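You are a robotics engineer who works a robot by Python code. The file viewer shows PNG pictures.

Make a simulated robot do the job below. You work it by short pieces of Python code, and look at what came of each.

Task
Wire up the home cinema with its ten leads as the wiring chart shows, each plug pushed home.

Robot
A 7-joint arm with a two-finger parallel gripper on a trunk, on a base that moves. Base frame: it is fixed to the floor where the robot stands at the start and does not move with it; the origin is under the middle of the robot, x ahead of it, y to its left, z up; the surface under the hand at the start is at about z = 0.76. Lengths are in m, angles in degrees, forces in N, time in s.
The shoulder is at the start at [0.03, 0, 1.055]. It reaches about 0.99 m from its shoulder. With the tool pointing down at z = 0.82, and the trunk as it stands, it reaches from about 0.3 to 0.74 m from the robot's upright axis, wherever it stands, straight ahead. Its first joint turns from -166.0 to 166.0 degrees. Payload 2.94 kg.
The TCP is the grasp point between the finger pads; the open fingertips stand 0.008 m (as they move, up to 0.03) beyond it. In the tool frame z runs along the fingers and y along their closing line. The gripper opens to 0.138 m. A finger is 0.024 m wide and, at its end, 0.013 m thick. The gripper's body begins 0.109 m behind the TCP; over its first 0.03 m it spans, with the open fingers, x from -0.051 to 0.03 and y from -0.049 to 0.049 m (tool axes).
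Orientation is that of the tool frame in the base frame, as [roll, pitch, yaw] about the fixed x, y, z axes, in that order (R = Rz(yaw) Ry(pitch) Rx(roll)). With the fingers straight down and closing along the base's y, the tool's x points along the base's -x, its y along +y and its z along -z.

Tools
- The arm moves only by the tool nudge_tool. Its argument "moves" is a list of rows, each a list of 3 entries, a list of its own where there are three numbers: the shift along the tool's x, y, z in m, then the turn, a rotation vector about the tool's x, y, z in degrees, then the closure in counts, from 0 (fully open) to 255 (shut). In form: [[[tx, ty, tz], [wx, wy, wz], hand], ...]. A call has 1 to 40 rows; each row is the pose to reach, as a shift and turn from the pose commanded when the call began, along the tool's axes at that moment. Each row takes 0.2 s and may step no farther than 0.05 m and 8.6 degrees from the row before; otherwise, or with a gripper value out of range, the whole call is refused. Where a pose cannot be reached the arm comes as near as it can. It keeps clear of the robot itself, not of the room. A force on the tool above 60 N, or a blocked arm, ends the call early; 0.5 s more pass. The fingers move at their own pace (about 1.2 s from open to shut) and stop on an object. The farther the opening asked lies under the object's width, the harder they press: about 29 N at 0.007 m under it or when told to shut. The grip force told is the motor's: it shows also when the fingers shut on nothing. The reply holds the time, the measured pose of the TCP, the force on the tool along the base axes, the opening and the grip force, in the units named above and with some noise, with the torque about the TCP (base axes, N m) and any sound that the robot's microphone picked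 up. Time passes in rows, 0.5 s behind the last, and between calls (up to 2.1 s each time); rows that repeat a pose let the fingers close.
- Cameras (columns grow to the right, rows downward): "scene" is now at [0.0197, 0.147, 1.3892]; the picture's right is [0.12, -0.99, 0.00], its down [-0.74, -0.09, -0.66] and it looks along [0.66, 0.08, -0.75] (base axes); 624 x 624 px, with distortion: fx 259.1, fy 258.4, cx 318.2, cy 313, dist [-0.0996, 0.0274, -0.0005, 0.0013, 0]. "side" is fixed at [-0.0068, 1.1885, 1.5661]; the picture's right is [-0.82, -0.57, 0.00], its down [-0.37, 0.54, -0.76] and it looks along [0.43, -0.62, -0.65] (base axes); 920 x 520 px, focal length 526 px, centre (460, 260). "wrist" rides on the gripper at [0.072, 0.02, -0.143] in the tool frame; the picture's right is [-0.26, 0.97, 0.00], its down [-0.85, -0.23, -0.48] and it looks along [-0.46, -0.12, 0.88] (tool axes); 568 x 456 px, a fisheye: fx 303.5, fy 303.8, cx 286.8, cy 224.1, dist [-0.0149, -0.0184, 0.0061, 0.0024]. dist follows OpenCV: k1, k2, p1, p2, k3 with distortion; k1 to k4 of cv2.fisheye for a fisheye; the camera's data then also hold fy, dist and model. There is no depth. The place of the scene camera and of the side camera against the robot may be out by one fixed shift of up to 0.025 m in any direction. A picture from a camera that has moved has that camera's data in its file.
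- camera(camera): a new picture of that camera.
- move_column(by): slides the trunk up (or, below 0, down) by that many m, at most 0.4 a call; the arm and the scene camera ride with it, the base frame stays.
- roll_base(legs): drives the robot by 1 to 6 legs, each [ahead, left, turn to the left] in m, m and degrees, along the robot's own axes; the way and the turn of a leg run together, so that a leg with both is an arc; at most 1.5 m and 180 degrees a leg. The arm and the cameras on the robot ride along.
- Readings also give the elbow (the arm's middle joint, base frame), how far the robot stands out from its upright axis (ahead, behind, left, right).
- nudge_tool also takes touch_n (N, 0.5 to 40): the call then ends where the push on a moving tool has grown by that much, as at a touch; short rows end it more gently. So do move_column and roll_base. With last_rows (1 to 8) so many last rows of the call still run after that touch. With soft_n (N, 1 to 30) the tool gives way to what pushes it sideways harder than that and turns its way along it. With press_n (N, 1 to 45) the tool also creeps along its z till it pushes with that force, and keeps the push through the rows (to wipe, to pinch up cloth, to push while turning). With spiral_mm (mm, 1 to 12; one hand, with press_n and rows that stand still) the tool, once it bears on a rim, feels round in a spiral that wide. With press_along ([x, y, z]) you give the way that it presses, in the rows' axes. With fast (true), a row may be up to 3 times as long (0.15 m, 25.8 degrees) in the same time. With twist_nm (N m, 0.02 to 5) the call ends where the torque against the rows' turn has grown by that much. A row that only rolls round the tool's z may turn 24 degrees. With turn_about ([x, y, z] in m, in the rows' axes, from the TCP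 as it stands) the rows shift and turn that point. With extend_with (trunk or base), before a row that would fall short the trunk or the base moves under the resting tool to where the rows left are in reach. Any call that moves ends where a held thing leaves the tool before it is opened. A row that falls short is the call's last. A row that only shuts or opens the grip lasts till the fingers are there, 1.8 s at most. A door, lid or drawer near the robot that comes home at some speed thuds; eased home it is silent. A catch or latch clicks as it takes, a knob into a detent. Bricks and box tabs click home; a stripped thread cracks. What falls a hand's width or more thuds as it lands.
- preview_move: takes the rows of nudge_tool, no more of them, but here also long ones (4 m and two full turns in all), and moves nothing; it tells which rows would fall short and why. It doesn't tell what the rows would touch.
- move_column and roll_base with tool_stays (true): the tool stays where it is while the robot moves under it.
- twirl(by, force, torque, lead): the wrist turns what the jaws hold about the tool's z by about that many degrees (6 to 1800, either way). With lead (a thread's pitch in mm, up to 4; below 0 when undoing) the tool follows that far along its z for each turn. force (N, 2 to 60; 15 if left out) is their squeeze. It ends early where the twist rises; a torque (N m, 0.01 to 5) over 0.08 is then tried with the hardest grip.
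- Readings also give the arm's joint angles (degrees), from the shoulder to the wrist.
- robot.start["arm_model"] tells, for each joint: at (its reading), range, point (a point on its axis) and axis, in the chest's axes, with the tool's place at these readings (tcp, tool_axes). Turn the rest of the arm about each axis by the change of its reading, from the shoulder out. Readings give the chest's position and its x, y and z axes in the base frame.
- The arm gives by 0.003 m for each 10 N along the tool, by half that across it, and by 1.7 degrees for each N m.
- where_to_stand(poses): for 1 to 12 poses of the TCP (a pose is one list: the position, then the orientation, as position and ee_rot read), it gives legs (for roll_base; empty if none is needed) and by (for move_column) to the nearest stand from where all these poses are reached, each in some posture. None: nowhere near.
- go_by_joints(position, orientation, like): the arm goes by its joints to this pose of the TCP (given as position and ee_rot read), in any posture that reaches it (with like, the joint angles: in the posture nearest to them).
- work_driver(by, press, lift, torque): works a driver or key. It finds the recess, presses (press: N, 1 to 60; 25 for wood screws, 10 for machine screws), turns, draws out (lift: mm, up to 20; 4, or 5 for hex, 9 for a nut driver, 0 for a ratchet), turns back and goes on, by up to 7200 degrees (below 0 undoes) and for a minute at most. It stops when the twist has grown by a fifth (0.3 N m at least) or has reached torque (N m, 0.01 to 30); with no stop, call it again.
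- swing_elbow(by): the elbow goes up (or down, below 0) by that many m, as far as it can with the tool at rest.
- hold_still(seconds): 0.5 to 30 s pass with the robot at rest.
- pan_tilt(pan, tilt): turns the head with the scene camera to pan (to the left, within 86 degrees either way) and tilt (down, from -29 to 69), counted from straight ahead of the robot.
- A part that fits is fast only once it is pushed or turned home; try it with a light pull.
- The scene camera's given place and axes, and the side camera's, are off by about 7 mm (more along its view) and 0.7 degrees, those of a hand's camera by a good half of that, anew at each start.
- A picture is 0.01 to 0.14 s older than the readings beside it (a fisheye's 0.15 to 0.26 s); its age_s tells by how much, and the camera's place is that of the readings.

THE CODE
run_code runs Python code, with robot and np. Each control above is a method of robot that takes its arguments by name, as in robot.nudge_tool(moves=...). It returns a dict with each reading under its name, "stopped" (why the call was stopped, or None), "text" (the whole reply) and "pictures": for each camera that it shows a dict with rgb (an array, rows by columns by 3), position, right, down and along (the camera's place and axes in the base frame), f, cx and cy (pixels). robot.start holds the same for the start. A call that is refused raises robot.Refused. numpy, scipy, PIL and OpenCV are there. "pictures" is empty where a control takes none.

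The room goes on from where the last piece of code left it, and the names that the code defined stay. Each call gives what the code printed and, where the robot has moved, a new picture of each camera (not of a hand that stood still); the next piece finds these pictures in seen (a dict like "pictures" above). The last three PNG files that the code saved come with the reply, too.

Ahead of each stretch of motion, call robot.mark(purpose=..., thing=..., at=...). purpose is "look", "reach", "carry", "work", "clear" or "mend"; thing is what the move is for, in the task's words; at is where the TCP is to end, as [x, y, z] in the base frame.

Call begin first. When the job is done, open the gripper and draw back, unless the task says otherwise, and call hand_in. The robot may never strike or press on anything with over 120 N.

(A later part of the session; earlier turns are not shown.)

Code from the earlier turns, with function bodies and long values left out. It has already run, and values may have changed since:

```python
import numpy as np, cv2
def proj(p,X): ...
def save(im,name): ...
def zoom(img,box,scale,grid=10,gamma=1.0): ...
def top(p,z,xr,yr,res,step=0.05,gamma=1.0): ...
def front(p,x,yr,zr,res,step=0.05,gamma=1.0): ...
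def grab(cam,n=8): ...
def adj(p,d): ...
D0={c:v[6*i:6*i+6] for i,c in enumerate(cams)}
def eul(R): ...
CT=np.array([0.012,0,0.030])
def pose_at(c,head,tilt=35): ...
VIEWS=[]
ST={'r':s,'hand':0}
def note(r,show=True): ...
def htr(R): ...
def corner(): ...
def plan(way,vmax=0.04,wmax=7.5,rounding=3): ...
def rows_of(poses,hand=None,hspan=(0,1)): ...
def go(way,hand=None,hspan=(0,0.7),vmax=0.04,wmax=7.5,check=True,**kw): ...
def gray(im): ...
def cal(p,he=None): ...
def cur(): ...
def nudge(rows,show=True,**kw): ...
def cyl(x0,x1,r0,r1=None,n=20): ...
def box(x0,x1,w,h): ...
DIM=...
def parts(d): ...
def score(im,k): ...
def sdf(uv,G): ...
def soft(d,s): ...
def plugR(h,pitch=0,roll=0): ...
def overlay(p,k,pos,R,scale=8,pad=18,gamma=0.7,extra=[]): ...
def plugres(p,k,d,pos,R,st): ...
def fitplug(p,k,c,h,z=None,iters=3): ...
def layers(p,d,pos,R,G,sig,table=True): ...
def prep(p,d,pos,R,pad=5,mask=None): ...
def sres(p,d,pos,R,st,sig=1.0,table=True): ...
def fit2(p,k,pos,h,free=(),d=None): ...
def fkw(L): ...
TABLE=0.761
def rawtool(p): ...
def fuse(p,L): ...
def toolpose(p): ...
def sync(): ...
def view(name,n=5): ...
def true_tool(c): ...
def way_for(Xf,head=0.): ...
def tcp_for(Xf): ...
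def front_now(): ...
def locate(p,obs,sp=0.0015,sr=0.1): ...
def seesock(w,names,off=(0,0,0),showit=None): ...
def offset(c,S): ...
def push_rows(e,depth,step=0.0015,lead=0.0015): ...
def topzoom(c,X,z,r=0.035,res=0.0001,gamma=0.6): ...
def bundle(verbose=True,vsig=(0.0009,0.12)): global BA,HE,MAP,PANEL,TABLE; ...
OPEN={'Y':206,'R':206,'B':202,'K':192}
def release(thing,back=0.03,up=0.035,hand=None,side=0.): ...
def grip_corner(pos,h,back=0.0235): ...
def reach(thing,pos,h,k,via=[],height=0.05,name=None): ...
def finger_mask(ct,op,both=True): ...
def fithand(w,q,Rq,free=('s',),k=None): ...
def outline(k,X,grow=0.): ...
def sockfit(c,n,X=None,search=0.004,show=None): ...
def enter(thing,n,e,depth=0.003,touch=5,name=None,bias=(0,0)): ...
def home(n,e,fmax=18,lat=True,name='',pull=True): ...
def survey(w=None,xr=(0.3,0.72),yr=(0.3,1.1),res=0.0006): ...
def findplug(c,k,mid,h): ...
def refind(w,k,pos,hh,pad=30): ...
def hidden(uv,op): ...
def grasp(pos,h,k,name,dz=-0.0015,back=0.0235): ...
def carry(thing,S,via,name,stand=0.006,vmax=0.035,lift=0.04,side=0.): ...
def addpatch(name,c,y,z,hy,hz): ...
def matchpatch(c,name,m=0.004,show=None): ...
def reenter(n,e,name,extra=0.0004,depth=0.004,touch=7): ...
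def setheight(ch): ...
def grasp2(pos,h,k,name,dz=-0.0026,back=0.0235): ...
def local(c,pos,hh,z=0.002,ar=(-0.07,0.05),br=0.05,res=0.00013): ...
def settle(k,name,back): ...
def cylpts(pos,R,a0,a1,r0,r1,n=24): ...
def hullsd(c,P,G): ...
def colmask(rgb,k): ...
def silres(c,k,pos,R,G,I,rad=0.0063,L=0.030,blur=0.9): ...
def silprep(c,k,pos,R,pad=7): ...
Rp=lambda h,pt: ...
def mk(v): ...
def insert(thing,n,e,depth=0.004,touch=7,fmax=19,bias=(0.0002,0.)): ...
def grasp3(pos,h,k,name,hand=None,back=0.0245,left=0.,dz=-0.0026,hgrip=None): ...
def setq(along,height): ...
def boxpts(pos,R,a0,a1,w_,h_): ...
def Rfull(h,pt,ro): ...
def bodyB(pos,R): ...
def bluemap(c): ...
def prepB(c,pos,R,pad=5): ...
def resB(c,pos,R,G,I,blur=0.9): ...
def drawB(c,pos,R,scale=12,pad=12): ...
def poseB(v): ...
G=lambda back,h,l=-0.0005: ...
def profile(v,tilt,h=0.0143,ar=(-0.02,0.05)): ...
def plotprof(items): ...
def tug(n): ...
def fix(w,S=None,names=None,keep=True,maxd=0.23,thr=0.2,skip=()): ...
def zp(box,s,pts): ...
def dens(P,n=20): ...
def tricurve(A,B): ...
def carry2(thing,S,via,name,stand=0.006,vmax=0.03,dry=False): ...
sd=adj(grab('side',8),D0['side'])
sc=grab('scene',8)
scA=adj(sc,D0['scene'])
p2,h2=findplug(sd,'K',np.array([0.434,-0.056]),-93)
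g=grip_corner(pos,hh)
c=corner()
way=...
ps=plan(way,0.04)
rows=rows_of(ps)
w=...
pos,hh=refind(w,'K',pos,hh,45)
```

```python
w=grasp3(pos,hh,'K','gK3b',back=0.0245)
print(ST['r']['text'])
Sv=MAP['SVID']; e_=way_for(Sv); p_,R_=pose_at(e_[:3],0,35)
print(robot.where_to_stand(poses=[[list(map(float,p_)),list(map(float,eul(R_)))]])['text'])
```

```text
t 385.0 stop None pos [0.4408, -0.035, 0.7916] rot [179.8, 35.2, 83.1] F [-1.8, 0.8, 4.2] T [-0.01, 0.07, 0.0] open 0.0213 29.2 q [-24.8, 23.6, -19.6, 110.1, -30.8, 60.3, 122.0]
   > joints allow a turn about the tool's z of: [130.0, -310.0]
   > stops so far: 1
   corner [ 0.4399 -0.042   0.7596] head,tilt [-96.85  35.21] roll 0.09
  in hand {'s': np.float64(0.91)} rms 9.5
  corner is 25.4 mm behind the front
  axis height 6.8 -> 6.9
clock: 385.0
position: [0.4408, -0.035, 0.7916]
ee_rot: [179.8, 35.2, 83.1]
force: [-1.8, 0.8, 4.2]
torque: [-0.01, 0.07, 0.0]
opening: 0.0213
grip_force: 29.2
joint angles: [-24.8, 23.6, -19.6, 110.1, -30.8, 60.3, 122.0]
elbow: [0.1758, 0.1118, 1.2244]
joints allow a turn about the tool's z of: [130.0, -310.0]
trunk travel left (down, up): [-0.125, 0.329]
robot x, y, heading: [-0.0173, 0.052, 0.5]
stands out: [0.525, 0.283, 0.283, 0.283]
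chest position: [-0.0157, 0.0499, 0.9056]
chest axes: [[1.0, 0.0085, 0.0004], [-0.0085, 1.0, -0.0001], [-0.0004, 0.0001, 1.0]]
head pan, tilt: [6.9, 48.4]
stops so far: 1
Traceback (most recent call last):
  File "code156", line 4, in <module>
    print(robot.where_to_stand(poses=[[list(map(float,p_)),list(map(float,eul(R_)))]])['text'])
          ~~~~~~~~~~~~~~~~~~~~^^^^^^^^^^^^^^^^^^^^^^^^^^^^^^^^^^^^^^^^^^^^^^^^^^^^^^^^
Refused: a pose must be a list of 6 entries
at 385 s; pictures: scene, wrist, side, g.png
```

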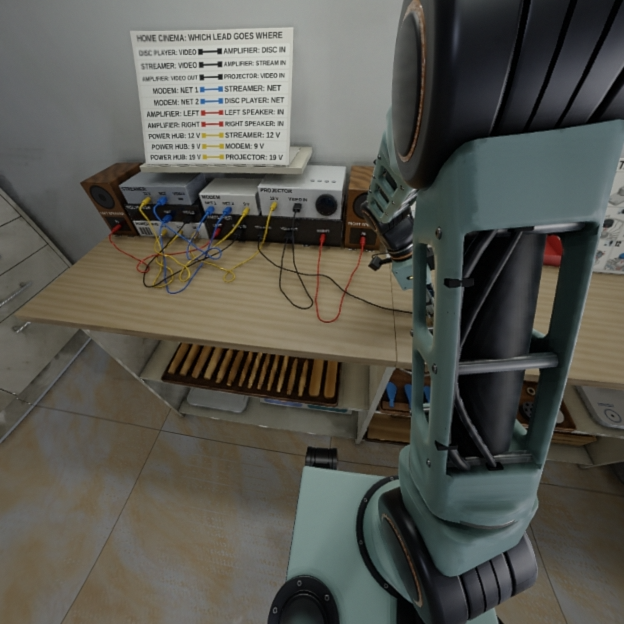

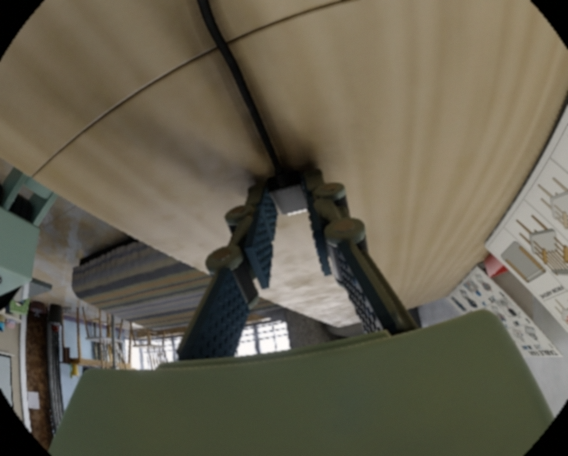

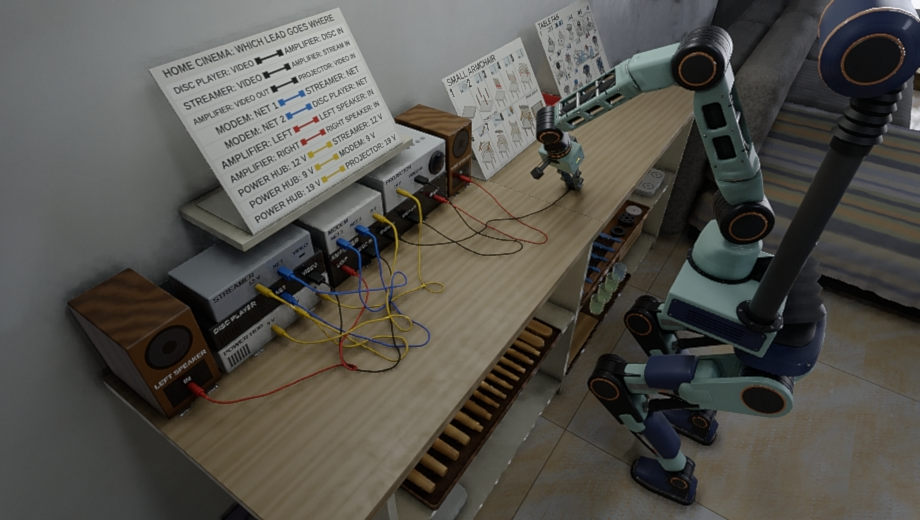

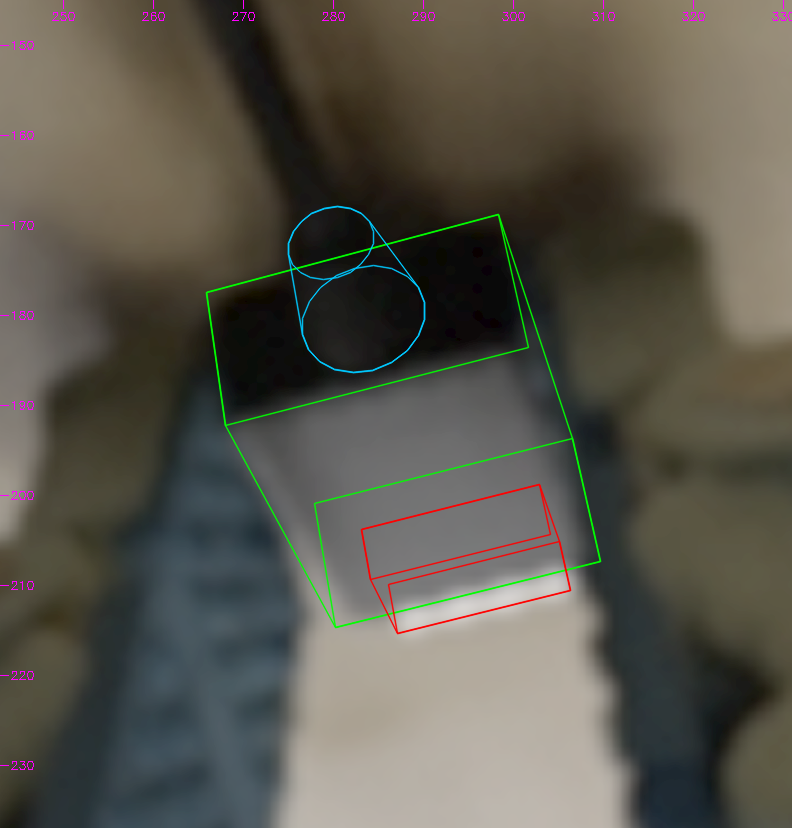

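```python
c=corner()
way=[(c[0],c[1]+0.002,c[2]+0.035,-96,35),(0.465,0.03,0.86,-60,35),(0.51,0.15,0.90,-12,35)]
robot.mark(purpose='carry',thing='black video lead',at=tcp_for(MAP['SVID']))
r=go(way,vmax=0.035)
if not r['stopped']:
    r=robot.roll_base(legs=[[0,0.26,0]]); note(r); ST['stand']+=1; sync()
    print(r['text']); print(corner(),htr(cur()[1]))
```

```text
t 388.4 stop None pos [0.5034, 0.1497, 0.9307] rot [179.6, 35.0, 167.7] F [0.3, -0.1, -0.2] T [-0.04, 0.02, 0.01] open 0.0213 29.2 q [-31.4, -1.2, -10.2, 115.3, -30.0, 39.5, 52.8]
   > joints allow a turn about the tool's z of: [120.0, -220.0]
   > stops so far: 1
   corner [0.51   0.1494 0.8999] head,tilt [-12.12  34.98] roll 0.23
t 392.7 stop None pos [0.5006, 0.409, 0.9308] rot [179.8, 35.0, 167.5] F [0.7, -0.8, 0.0] T [-0.03, 0.02, -0.01] open 0.0213 28.7 q [-57.4, -1.4, -35.7, 115.3, -31.1, 39.9, 53.7]
   > stops so far: 1
clock: 392.7
position: [0.5006, 0.409, 0.9308]
ee_rot: [179.8, 35.0, 167.5]
force: [0.7, -0.8, 0.0]
torque: [-0.03, 0.02, -0.01]
opening: 0.0213
grip_force: 28.7
joint angles: [-57.4, -1.4, -35.7, 115.3, -31.1, 39.9, 53.7]
elbow: [0.0366, 0.3146, 1.266]
trunk travel left (down, up): [-0.125, 0.329]
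robot x, y, heading: [-0.0182, 0.311, 0.4]
stands out: [0.55, 0.283, 0.283, 0.283]
chest position: [-0.0173, 0.3092, 0.9038]
chest axes: [[1.0, 0.0069, 0.0], [-0.0069, 1.0, 0.0001], [0.0, -0.0001, 1.0]]
head pan, tilt: [6.9, 48.4]
stops so far: 1
[0.5077 0.4081 0.8983] (np.float64(-12.298695852508722), np.float64(34.94594189700528))
at 393 s; pictures: scene, wrist, side
```

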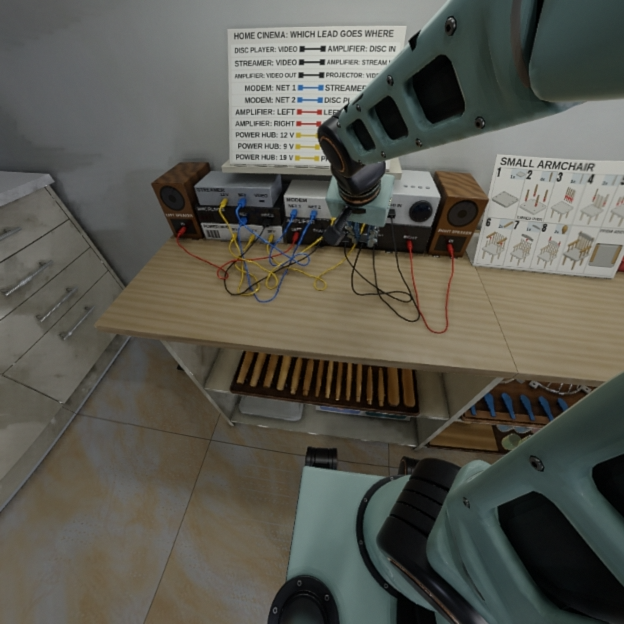

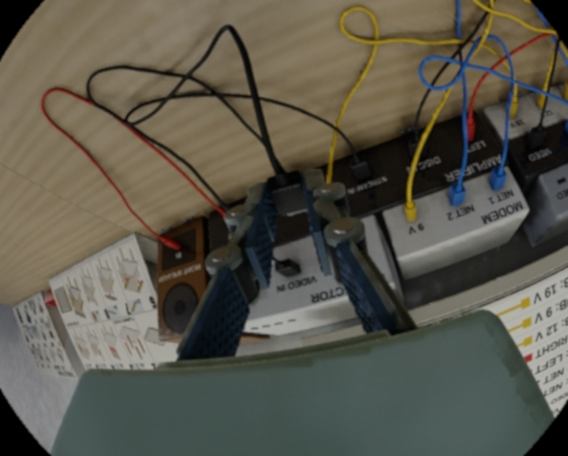

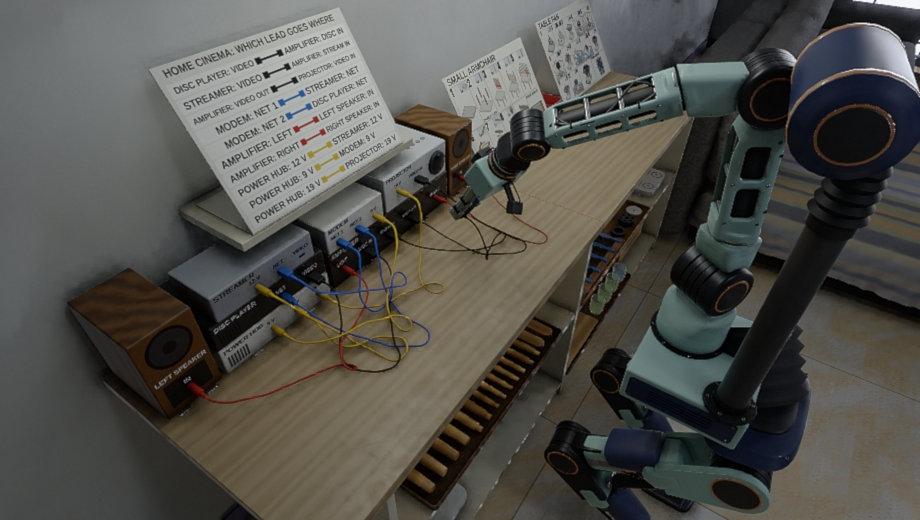

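```python
w=view('afterRoll3')
try:
    c_=fix(w,None,names=['tNET2','tNET1','t9V','tVIDIN','tMODEM','tSTREAM'],keep=False,maxd=0.4)
except Exception as ex: print('fix',ex)
via=[(0.535,0.56,0.905,-2,35),(0.575,0.68,0.902,0,35),(0.615,0.696,0.899,0,35)]
ps=carry2('black video lead',MAP['SVID'],via,'cSVID',dry=True)
for p,R in ps: print(np.round(p+R@CT,3),np.round(htr(R),1))
```

```text
shift mm [-0.14 -0.13  0.4 ] deg [ 0.01  0.03 -0.  ] px {'tNET2': (-0.0, 0.0), 'tNET1': (0.1, 0.1), 't9V': (0.0, 0.1), 'tVIDIN': (0.1, 0.0), 'tMODEM': (-0.0, -0.0), 'tSTREAM': (-0.1, -0.2)}
17 every row is in reach [ 0.6525  0.6959  0.895   0.     35.2063  0.0939]
[0.51  0.42  0.899] [-11.5  35. ]
[0.514 0.442 0.9  ] [-10.  35.]
[0.519 0.47  0.901] [-8.1 35. ]
[0.524 0.497 0.902] [-6.3 35. ]
[0.529 0.525 0.903] [-4.7 35. ]
[0.536 0.552 0.904] [-3.2 35. ]
[0.543 0.579 0.904] [-2.1 35. ]
[0.55  0.606 0.904] [-1.3 35. ]
[0.559 0.632 0.903] [-0.8 35. ]
[0.57  0.658 0.902] [-0.4 35. ]
[0.585 0.681 0.901] [-0.1 35. ]
[0.61  0.693 0.899] [ 0. 35.]
[0.632 0.696 0.898] [ 0.  35.1]
[0.644 0.696 0.898] [ 0.  35.2]
[0.649 0.696 0.896] [ 0.  35.2]
[0.652 0.696 0.895] [ 0.  35.2]
[0.653 0.696 0.895] [ 0.  35.2]
at 393 s; pictures: scene, wrist, side
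```

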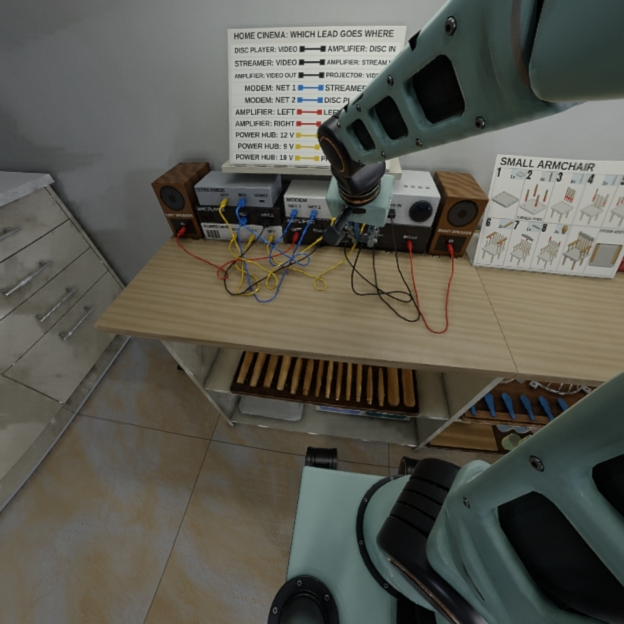

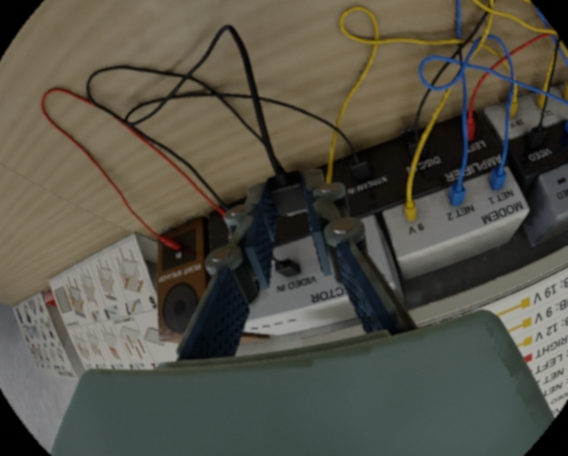

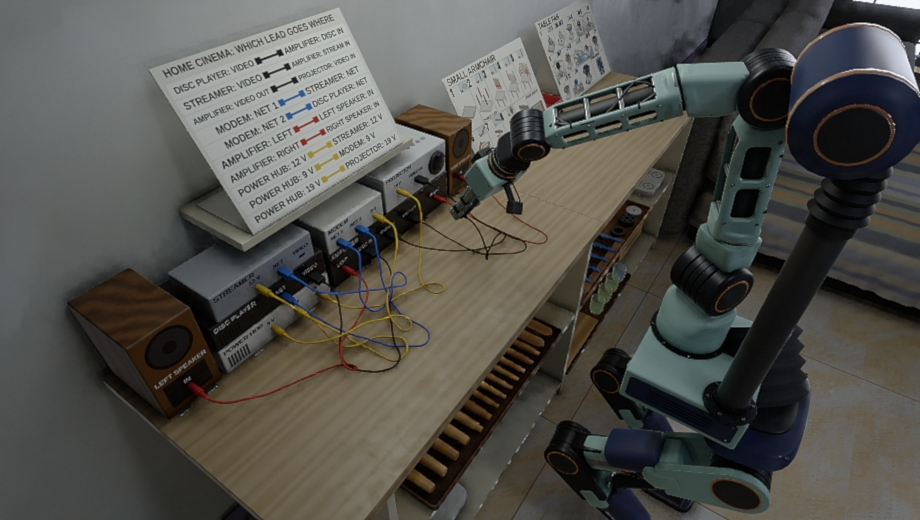

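```python
w=carry2('black video lead',MAP['SVID'],via,'cSVID')
c_=fix(w,MAP['SVID'],skip=('SVID',)); e=offset(c_,MAP['SVID'])
```

```text
17 every row is in reach [ 0.6525  0.6959  0.895   0.     35.2063  0.0939]
t 397.1 stop None pos [0.6445, 0.6947, 0.9267] rot [179.9, 35.3, 179.8] F [-0.2, 0.2, 0.5] T [0.01, 0.01, -0.02] open 0.0213 29.6 q [-40.8, 40.8, -4.1, 55.8, -22.3, 56.8, 46.8]
   > joints allow a turn about the tool's z of: [150.0, -230.0]
   > stops so far: 1
   corner [0.6525 0.6962 0.8952] head,tilt [-0.13 35.32] roll 0.06
  nose-socket mm [-6.07  0.21  0.28] plug roll,pitch(down+),yaw [-0.03 -0.11 -0.13]
  shift mm [-0.31 -0.31  1.16] deg [-0.1  -0.01 -0.01] px {'grille': (-0.0, -0.0), 't9V': (-0.0, 0.0), 'tNET2': (-0.0, -0.0), 'tNET1': (0.0, 0.1), 'tMODEM': (0.0, -0.0)}
  nose-socket mm [-6.37 -0.3   1.51] plug roll,pitch(down+),yaw [-0.13 -0.13 -0.14]
at 397 s; pictures: scene, wrist, side, f.png, g.png
```

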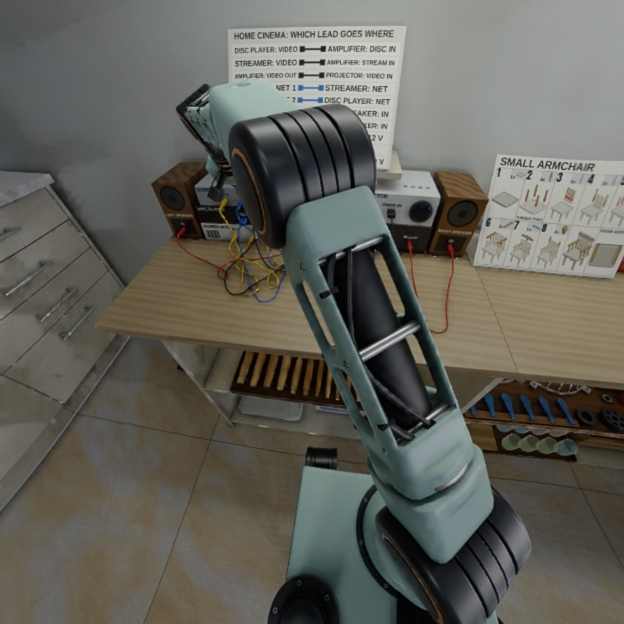

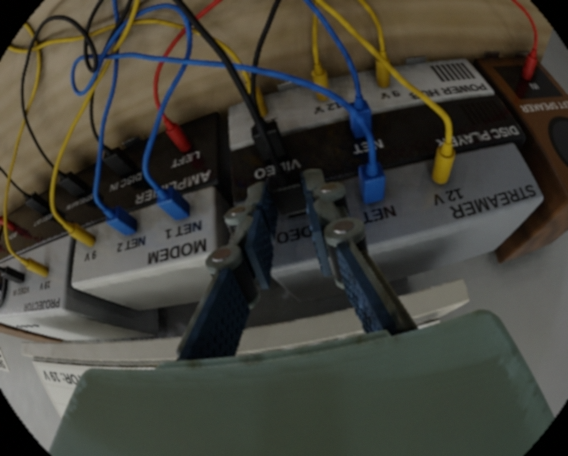

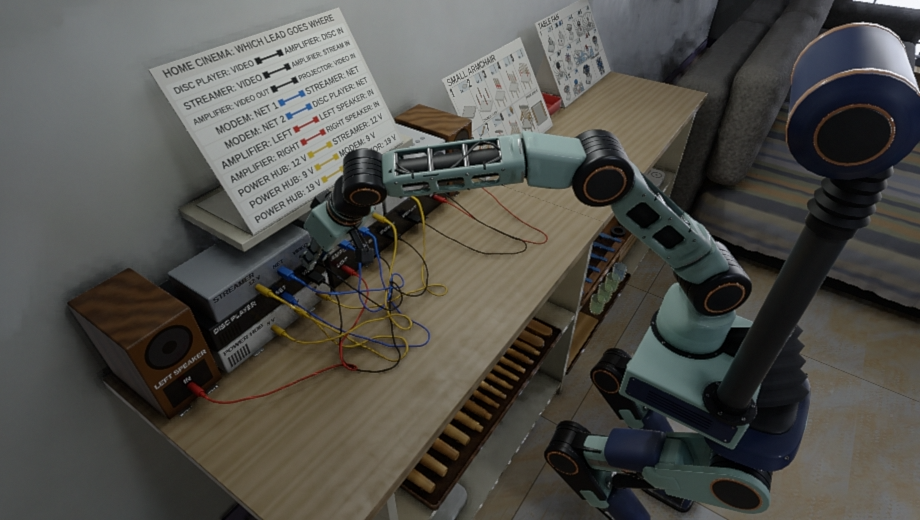

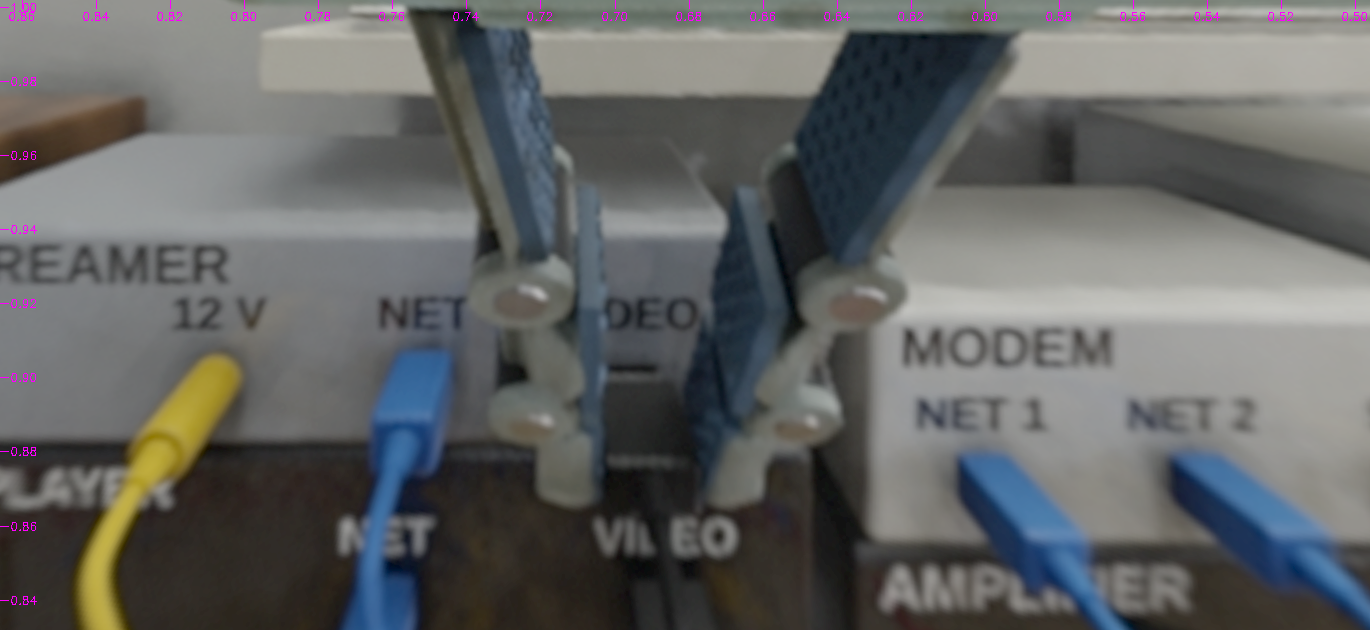

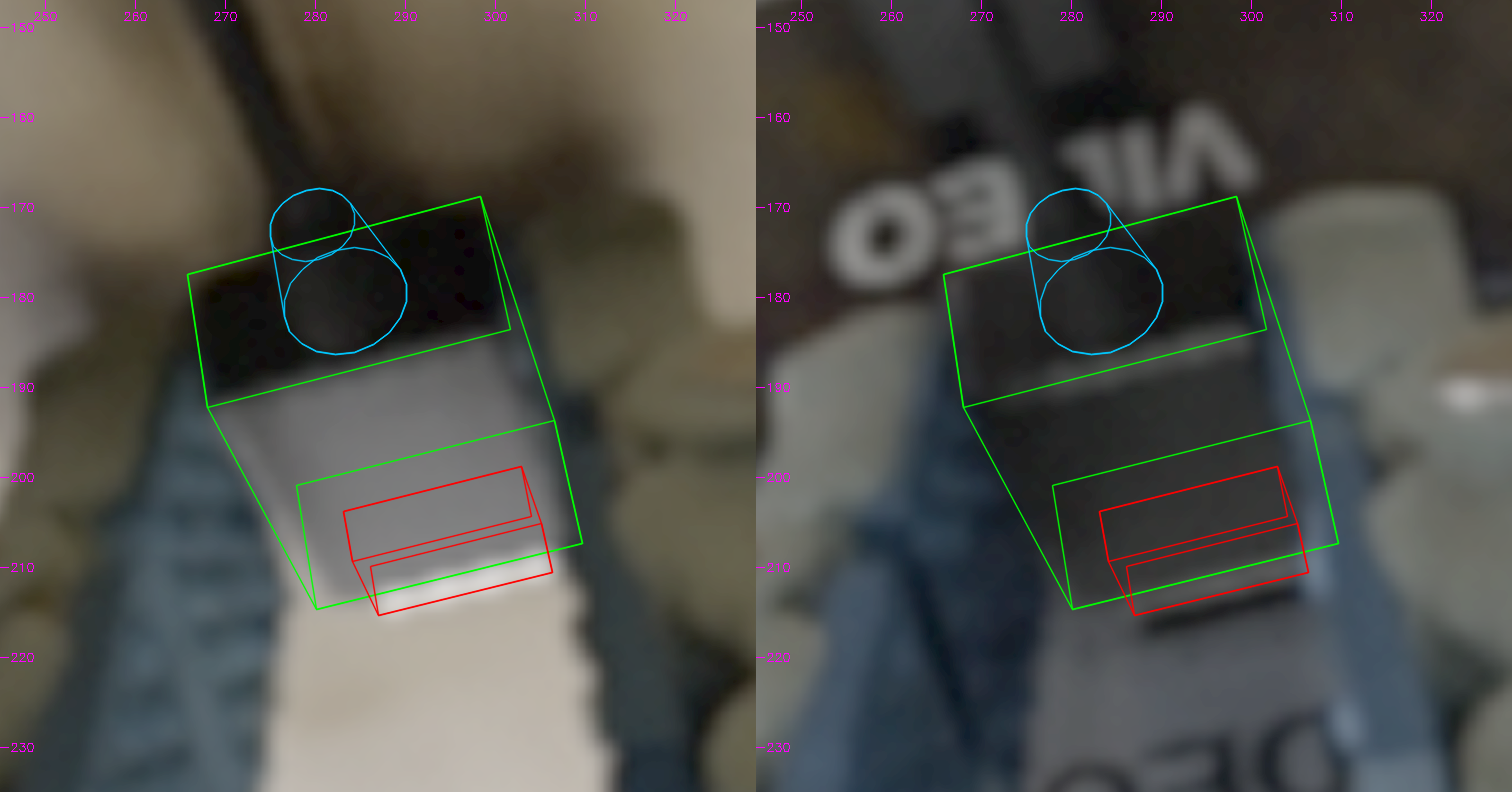

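```python
r,e=insert('black video lead','SVID',e,bias=(0.0001,0.0005))
```

```text
t 398.9 stop None pos [0.654, 0.6966, 0.9258] rot [180.0, 34.8, 179.9] F [-6.9, 0.1, -2.2] T [0.03, 0.22, 0.03] open 0.0213 29.2 q [-39.9, 42.8, -3.6, 52.2, -21.5, 58.6, 45.4]
   > joints allow a turn about the tool's z of: [140.0, -230.0]
   > stops so far: 1
   corner [0.6603 0.697  0.8942] head,tilt [-0.14 34.77] roll 0.02
  shift mm [-0.26 -0.89  1.34] deg [-0.14 -0.02 -0.08] px {'grille': (-0.0, -0.0), 't9V': (-0.0, -0.0), 'tNET2': (-0.1, -0.0), 'tNET1': (0.0, 0.1), 'tMODEM': (0.0, -0.0)}
  nose-socket mm [ 1.55 -0.39  0.36] plug roll,pitch(down+),yaw [-0.21  0.42 -0.23]
t 401.1 stop stopped in row 7: the force on the tool changed by as much as was asked; the commanded pose now lies on the row's line, as far along as the tool got pos [0.6575, 0.6958, 0.9269] rot [-179.9, 34.6, 179.9] F [-4.5, -0.2, -1.4] T [0.0, 0.17, 0.04] open 0.0213 28.9 q [-39.5, 44.1, -3.4, 49.9, -21.2, 59.7, 44.6]
   > joints allow a turn about the tool's z of: [140.0, -230.0]
   > heard: snap
   > stops so far: 1
   > stopped in row 7: the force on the tool changed by as much as was asked; the commanded pose now lies on the row's line, as far along as the tool got
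   corner [0.6649 0.697  0.894 ] head,tilt [-0.2  34.57] roll -0.10
  shift mm [ 0.53 -0.84  1.48] deg [-0.06 -0.07 -0.03] px {'grille': (0.0, 0.0), 't9V': (-0.0, 0.1), 'tNET2': (0.0, -0.0), 'tNET1': (-0.0, 0.1), 'tMODEM': (-0.0, -0.1)}
  nose-socket mm [ 7.08 -0.06  0.39] plug roll,pitch(down+),yaw [-0.25  0.56 -0.22]
t 402.0 stop None pos [0.6576, 0.6969, 0.9247] rot [179.9, 35.7, 179.9] F [5.9, 1.9, -2.0] T [0.04, -0.08, 0.09] open 0.0213 28.9 q [-40.0, 42.7, -4.0, 52.8, -22.0, 57.3, 45.7]
   > joints allow a turn about the tool's z of: [140.0, -230.0]
   > stops so far: 1
   corner [0.6655 0.696  0.8944] head,tilt [-0.02 35.67] roll 0.06
  shift mm [-0.05  0.18  0.71] deg [-0.08 -0.01 -0.03] px {'grille': (0.0, -0.0), 'POWER': (-0.1, -0.0), 't9V': (-0.1, 0.0), 'tNET2': (-0.0, -0.1), 'tNET1': (0.0, 0.1), 'tMODEM': (0.0, -0.0)}
  nose-socket mm [ 6.88 -0.05  0.44] plug roll,pitch(down+),yaw [-0.11 -0.47 -0.05]
at 402 s; pictures: scene, wrist, side, g.png
```

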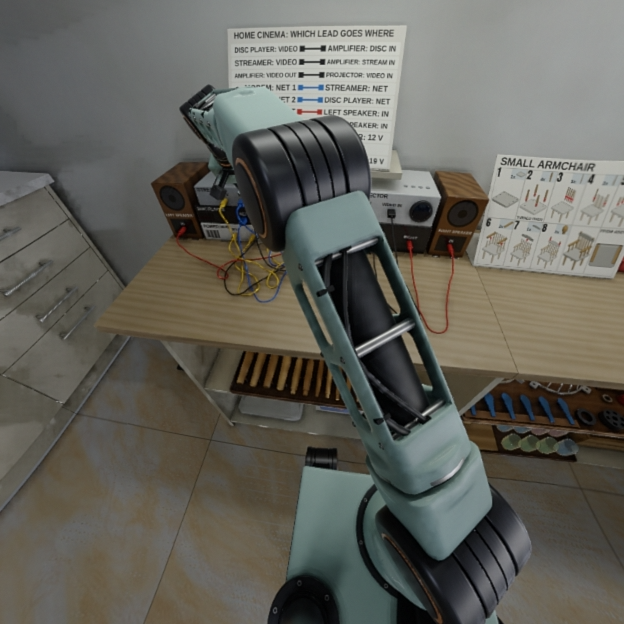

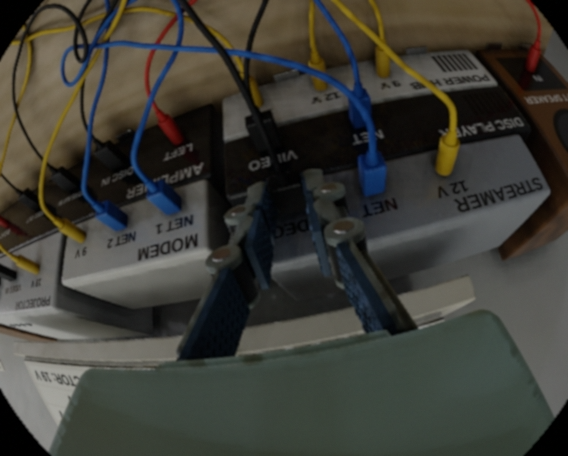

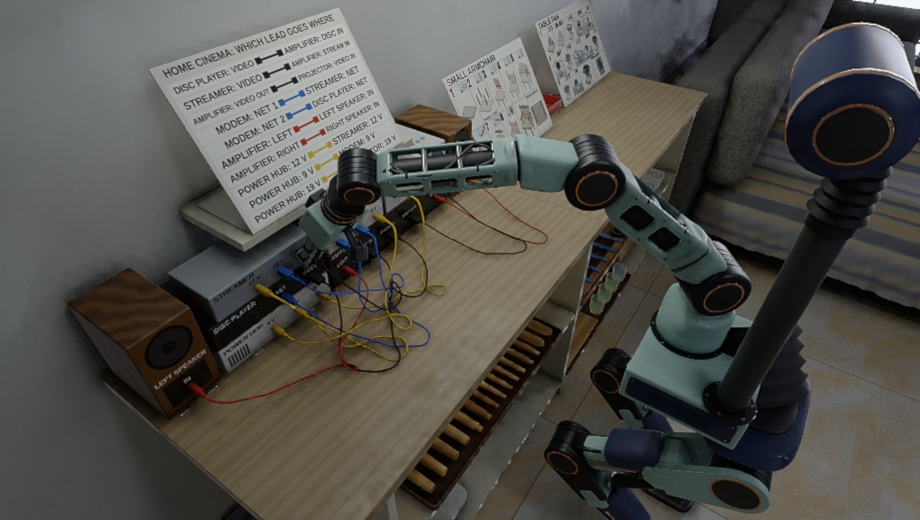

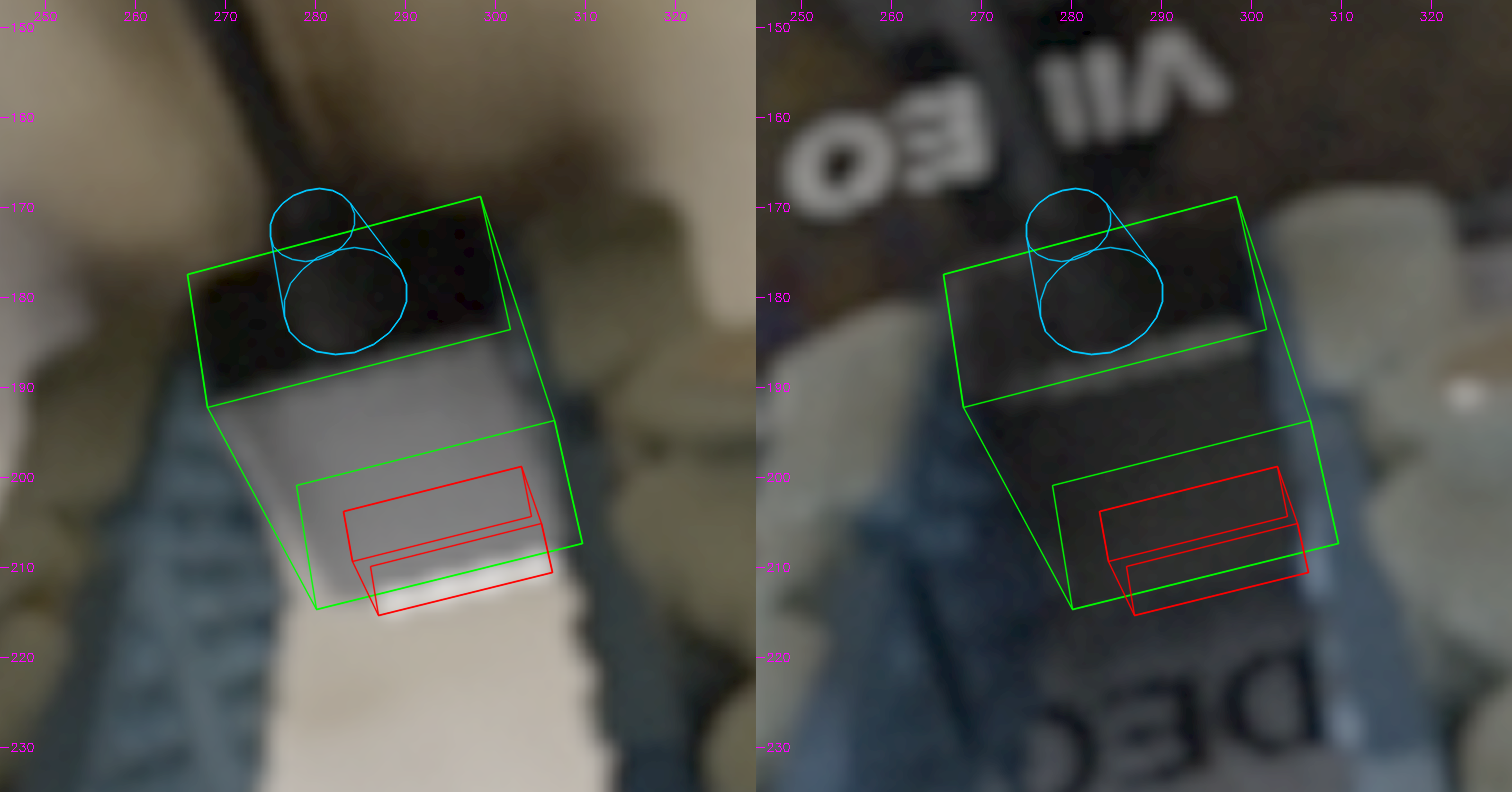

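```python
c=corner(); p,R=cur()
end=(0.535,0.64,0.965,0,35)
robot.mark(purpose='clear',thing='black video lead',at=[float(x) for x in pose_at(end[:3],0,35)[0]])
ST['hand']=194
rows=[[[0.,0.,0.],[0.,0.,0.],194]]
mv=rows_of(plan([(c[0]-0.035,c[1],c[2]+0.04,0,35),(0.585,0.68,0.955,0,35),end],0.022))
n=len(mv)
for i,r_ in enumerate(mv):
    r_[2]=194 if i<3 else int(round(194*(1-min(1,(i-2)/(n-4)))))
rows+=mv
print([r_[2] for r_ in rows]); pv=robot.preview_move(moves=rows); print(pv['text'])
if 'every row is in reach' in pv['text']:
    r=nudge(rows); ST['hand']=0
    w=view('final',8)
    save(front(cal(w),PANEL,(0.25,1.05),(0.75,0.96),0.0005,0.05,0.6),'f.png')
```

```text
[194, 194, 194, 194, 166, 139, 111, 83, 55, 28, 0, 0]
every row is in reach
t 405.8 stop None pos [0.5263, 0.6388, 0.9979] rot [-179.9, 34.6, 179.9] F [0.2, 0.2, 0.5] T [-0.04, -0.05, 0.02] open 0.1377 0.0 q [-46.1, 16.7, -4.9, 81.9, -25.3, 57.2, 51.4]
   > joints allow a turn about the tool's z of: [130.0, -230.0]
   > stops so far: 1
   corner [0.5326 0.6388 0.9663] head,tilt [-0.09 34.63] roll -0.07
at 406 s; pictures: scene, wrist, side, f.png
```

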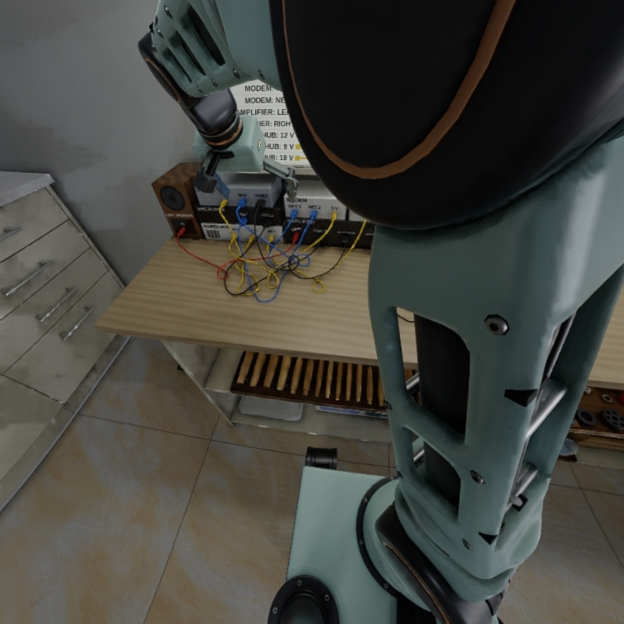

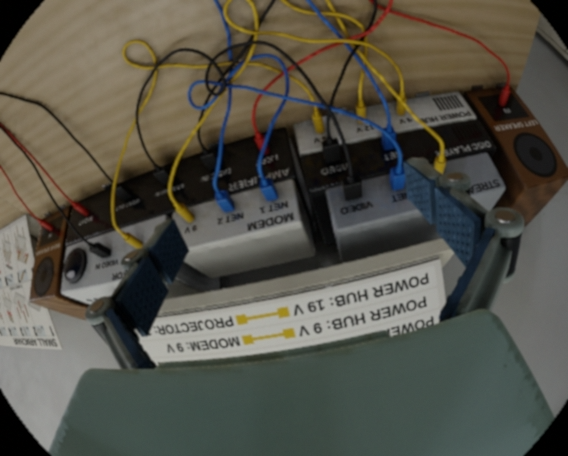

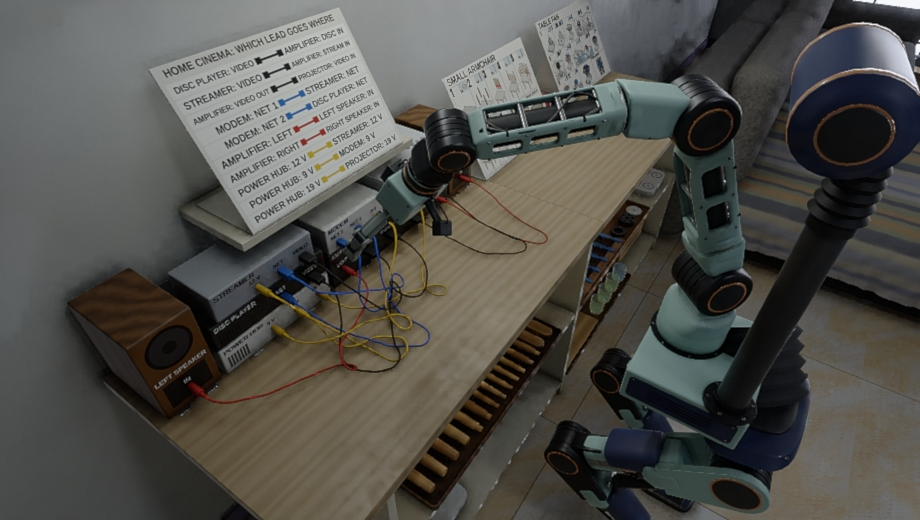

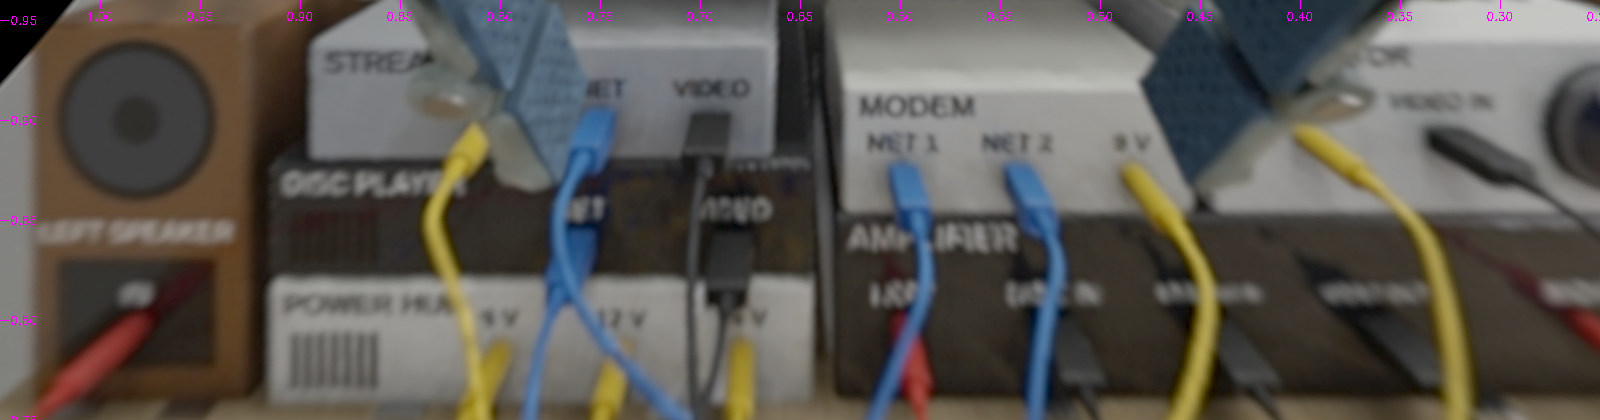

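```python
KIND={'H12':'Y','S12':'Y','P19':'Y','H19':'Y','M9':'Y','H9':'Y','DNET':'B','MN2':'B','MN1':'B','SNET':'B','LS':'R','ALEFT':'R','ARIGHT':'R','RS':'R','AVOUT':'K','PVID':'K','DVID':'K','ADISC':'K','ASTR':'K','SVID':'K'}
V={v['name']:v for v in VIEWS}
print([v['name'] for v in VIEWS[-10:]])
cf=fix(V['final'],None,names=['tNET2','tNET1','t9V','tMODEM','grille','tSVID','tVIDIN'],keep=False,maxd=0.45)
ca=fix(V['afterRoll3'],None,names=['tNET2','tNET1','t9V','tVIDIN','tMODEM','tSTREAM'],keep=False,maxd=0.4)
cs=fix(VIEWS[-2],MAP['SVID'],skip=('SVID',),keep=False)
sd=adj(grab('side',12),D0['side'])
def til(c,n,size=300):
    k=KIND[n]; S=MAP[n]
    X=S+[-0.015,0,0]; u=proj(c,X).reshape(-1); dist=np.linalg.norm(X-np.array(c['position']))
    half=int(np.ceil(0.033*c['f']/dist)); x0,y0=int(round(u[0]))-half,int(round(u[1]))-half
    im=np.pad(np.asarray(c['rgb'],np.float32),((80,80),(80,80),(0,0)))[y0+80:y0+80+2*half,x0+80:x0+80+2*half]
    s=size/(2*half); im=cv2.resize(im,(size,size),interpolation=cv2.INTER_CUBIC)
    im=np.ascontiguousarray((255*(np.clip(im,0,255)/255)**0.6).astype(np.uint8))
    d=DIM[k]
    for a in (0,-d['L']):
        if d['round']: P=np.array([[a,d['w']/2*np.cos(t),d['w']/2*np.sin(t)] for t in np.linspace(0,2*np.pi,20)])
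        else: P=np.array([[a,sy*d['w']/2,sz*d['h']/2] for sy,sz in ((1,1),(1,-1),(-1,-1),(-1,1),(1,1))])
        uv=(proj(c,S+P).reshape(-1,2)-[x0,y0]+0.5)*s
        cv2.polylines(im,[np.round(uv).astype(np.int32)],False,(0,255,0),1)
    cv2.putText(im,n,(4,16),0,0.55,(255,0,255),2); return im
def sheet(items,cols=5):
    T=[til(c,n) for c,n in items]
    while len(T)%cols: T.append(np.zeros_like(T[0]))
    return np.vstack([np.hstack(T[i:i+cols]) for i in range(0,len(T),cols)])
save(sheet([(cs,'S12'),(cs,'SNET'),(cf,'SVID'),(cf,'DNET'),(cf,'DVID'),(cf,'H9'),(cf,'H12'),(cf,'H19'),(cf,'LS'),(cs,'ALEFT'),(cs,'MN1'),(cs,'MN2'),(cf,'M9'),(cs,'ADISC'),(cf,'ASTR'),(cs,'P19'),(cf,'AVOUT'),(cf,'PVID'),(cf,'ARIGHT'),(ca,'RS')]),'a.png')
save(sheet([(sd,n) for n in ['S12','SNET','SVID','DNET','DVID','H9','H12','H19','LS','ALEFT']]),'b.png')
save(zoom(sd['rgb'],(150,0,420,250),4,50,0.8),'c.png')
```

```text
['homeASTR', 'tugASTR', 'preK3b', 'gK3b', 'afterRoll3', 'cSVID', 'inSVID', 'homeSVID', 'tugSVID', 'final']
  shift mm [0.54 0.88 1.39] deg [ 0.11 -0.13  0.05] px {'t9V': (0.0, 0.1), 'tMODEM': (-0.0, 0.0), 'tSVID': (0.0, -0.0), 'tVIDIN': (-0.0, -0.1)}
  shift mm [-0.14 -0.13  0.4 ] deg [ 0.01  0.03 -0.  ] px {'tNET2': (-0.0, 0.0), 'tNET1': (0.1, 0.1), 't9V': (0.0, 0.1), 'tVIDIN': (0.1, 0.0), 'tMODEM': (-0.0, -0.0), 'tSTREAM': (-0.1, -0.2)}
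  shift mm [-0.05  0.18  0.71] deg [-0.08 -0.01 -0.03] px {'grille': (0.0, -0.0), 'POWER': (-0.1, -0.0), 't9V': (-0.1, 0.0), 'tNET2': (-0.0, -0.1), 'tNET1': (0.0, 0.1), 'tMODEM': (0.0, -0.0)}
at 406 s; pictures: a.png, b.png, c.png
```

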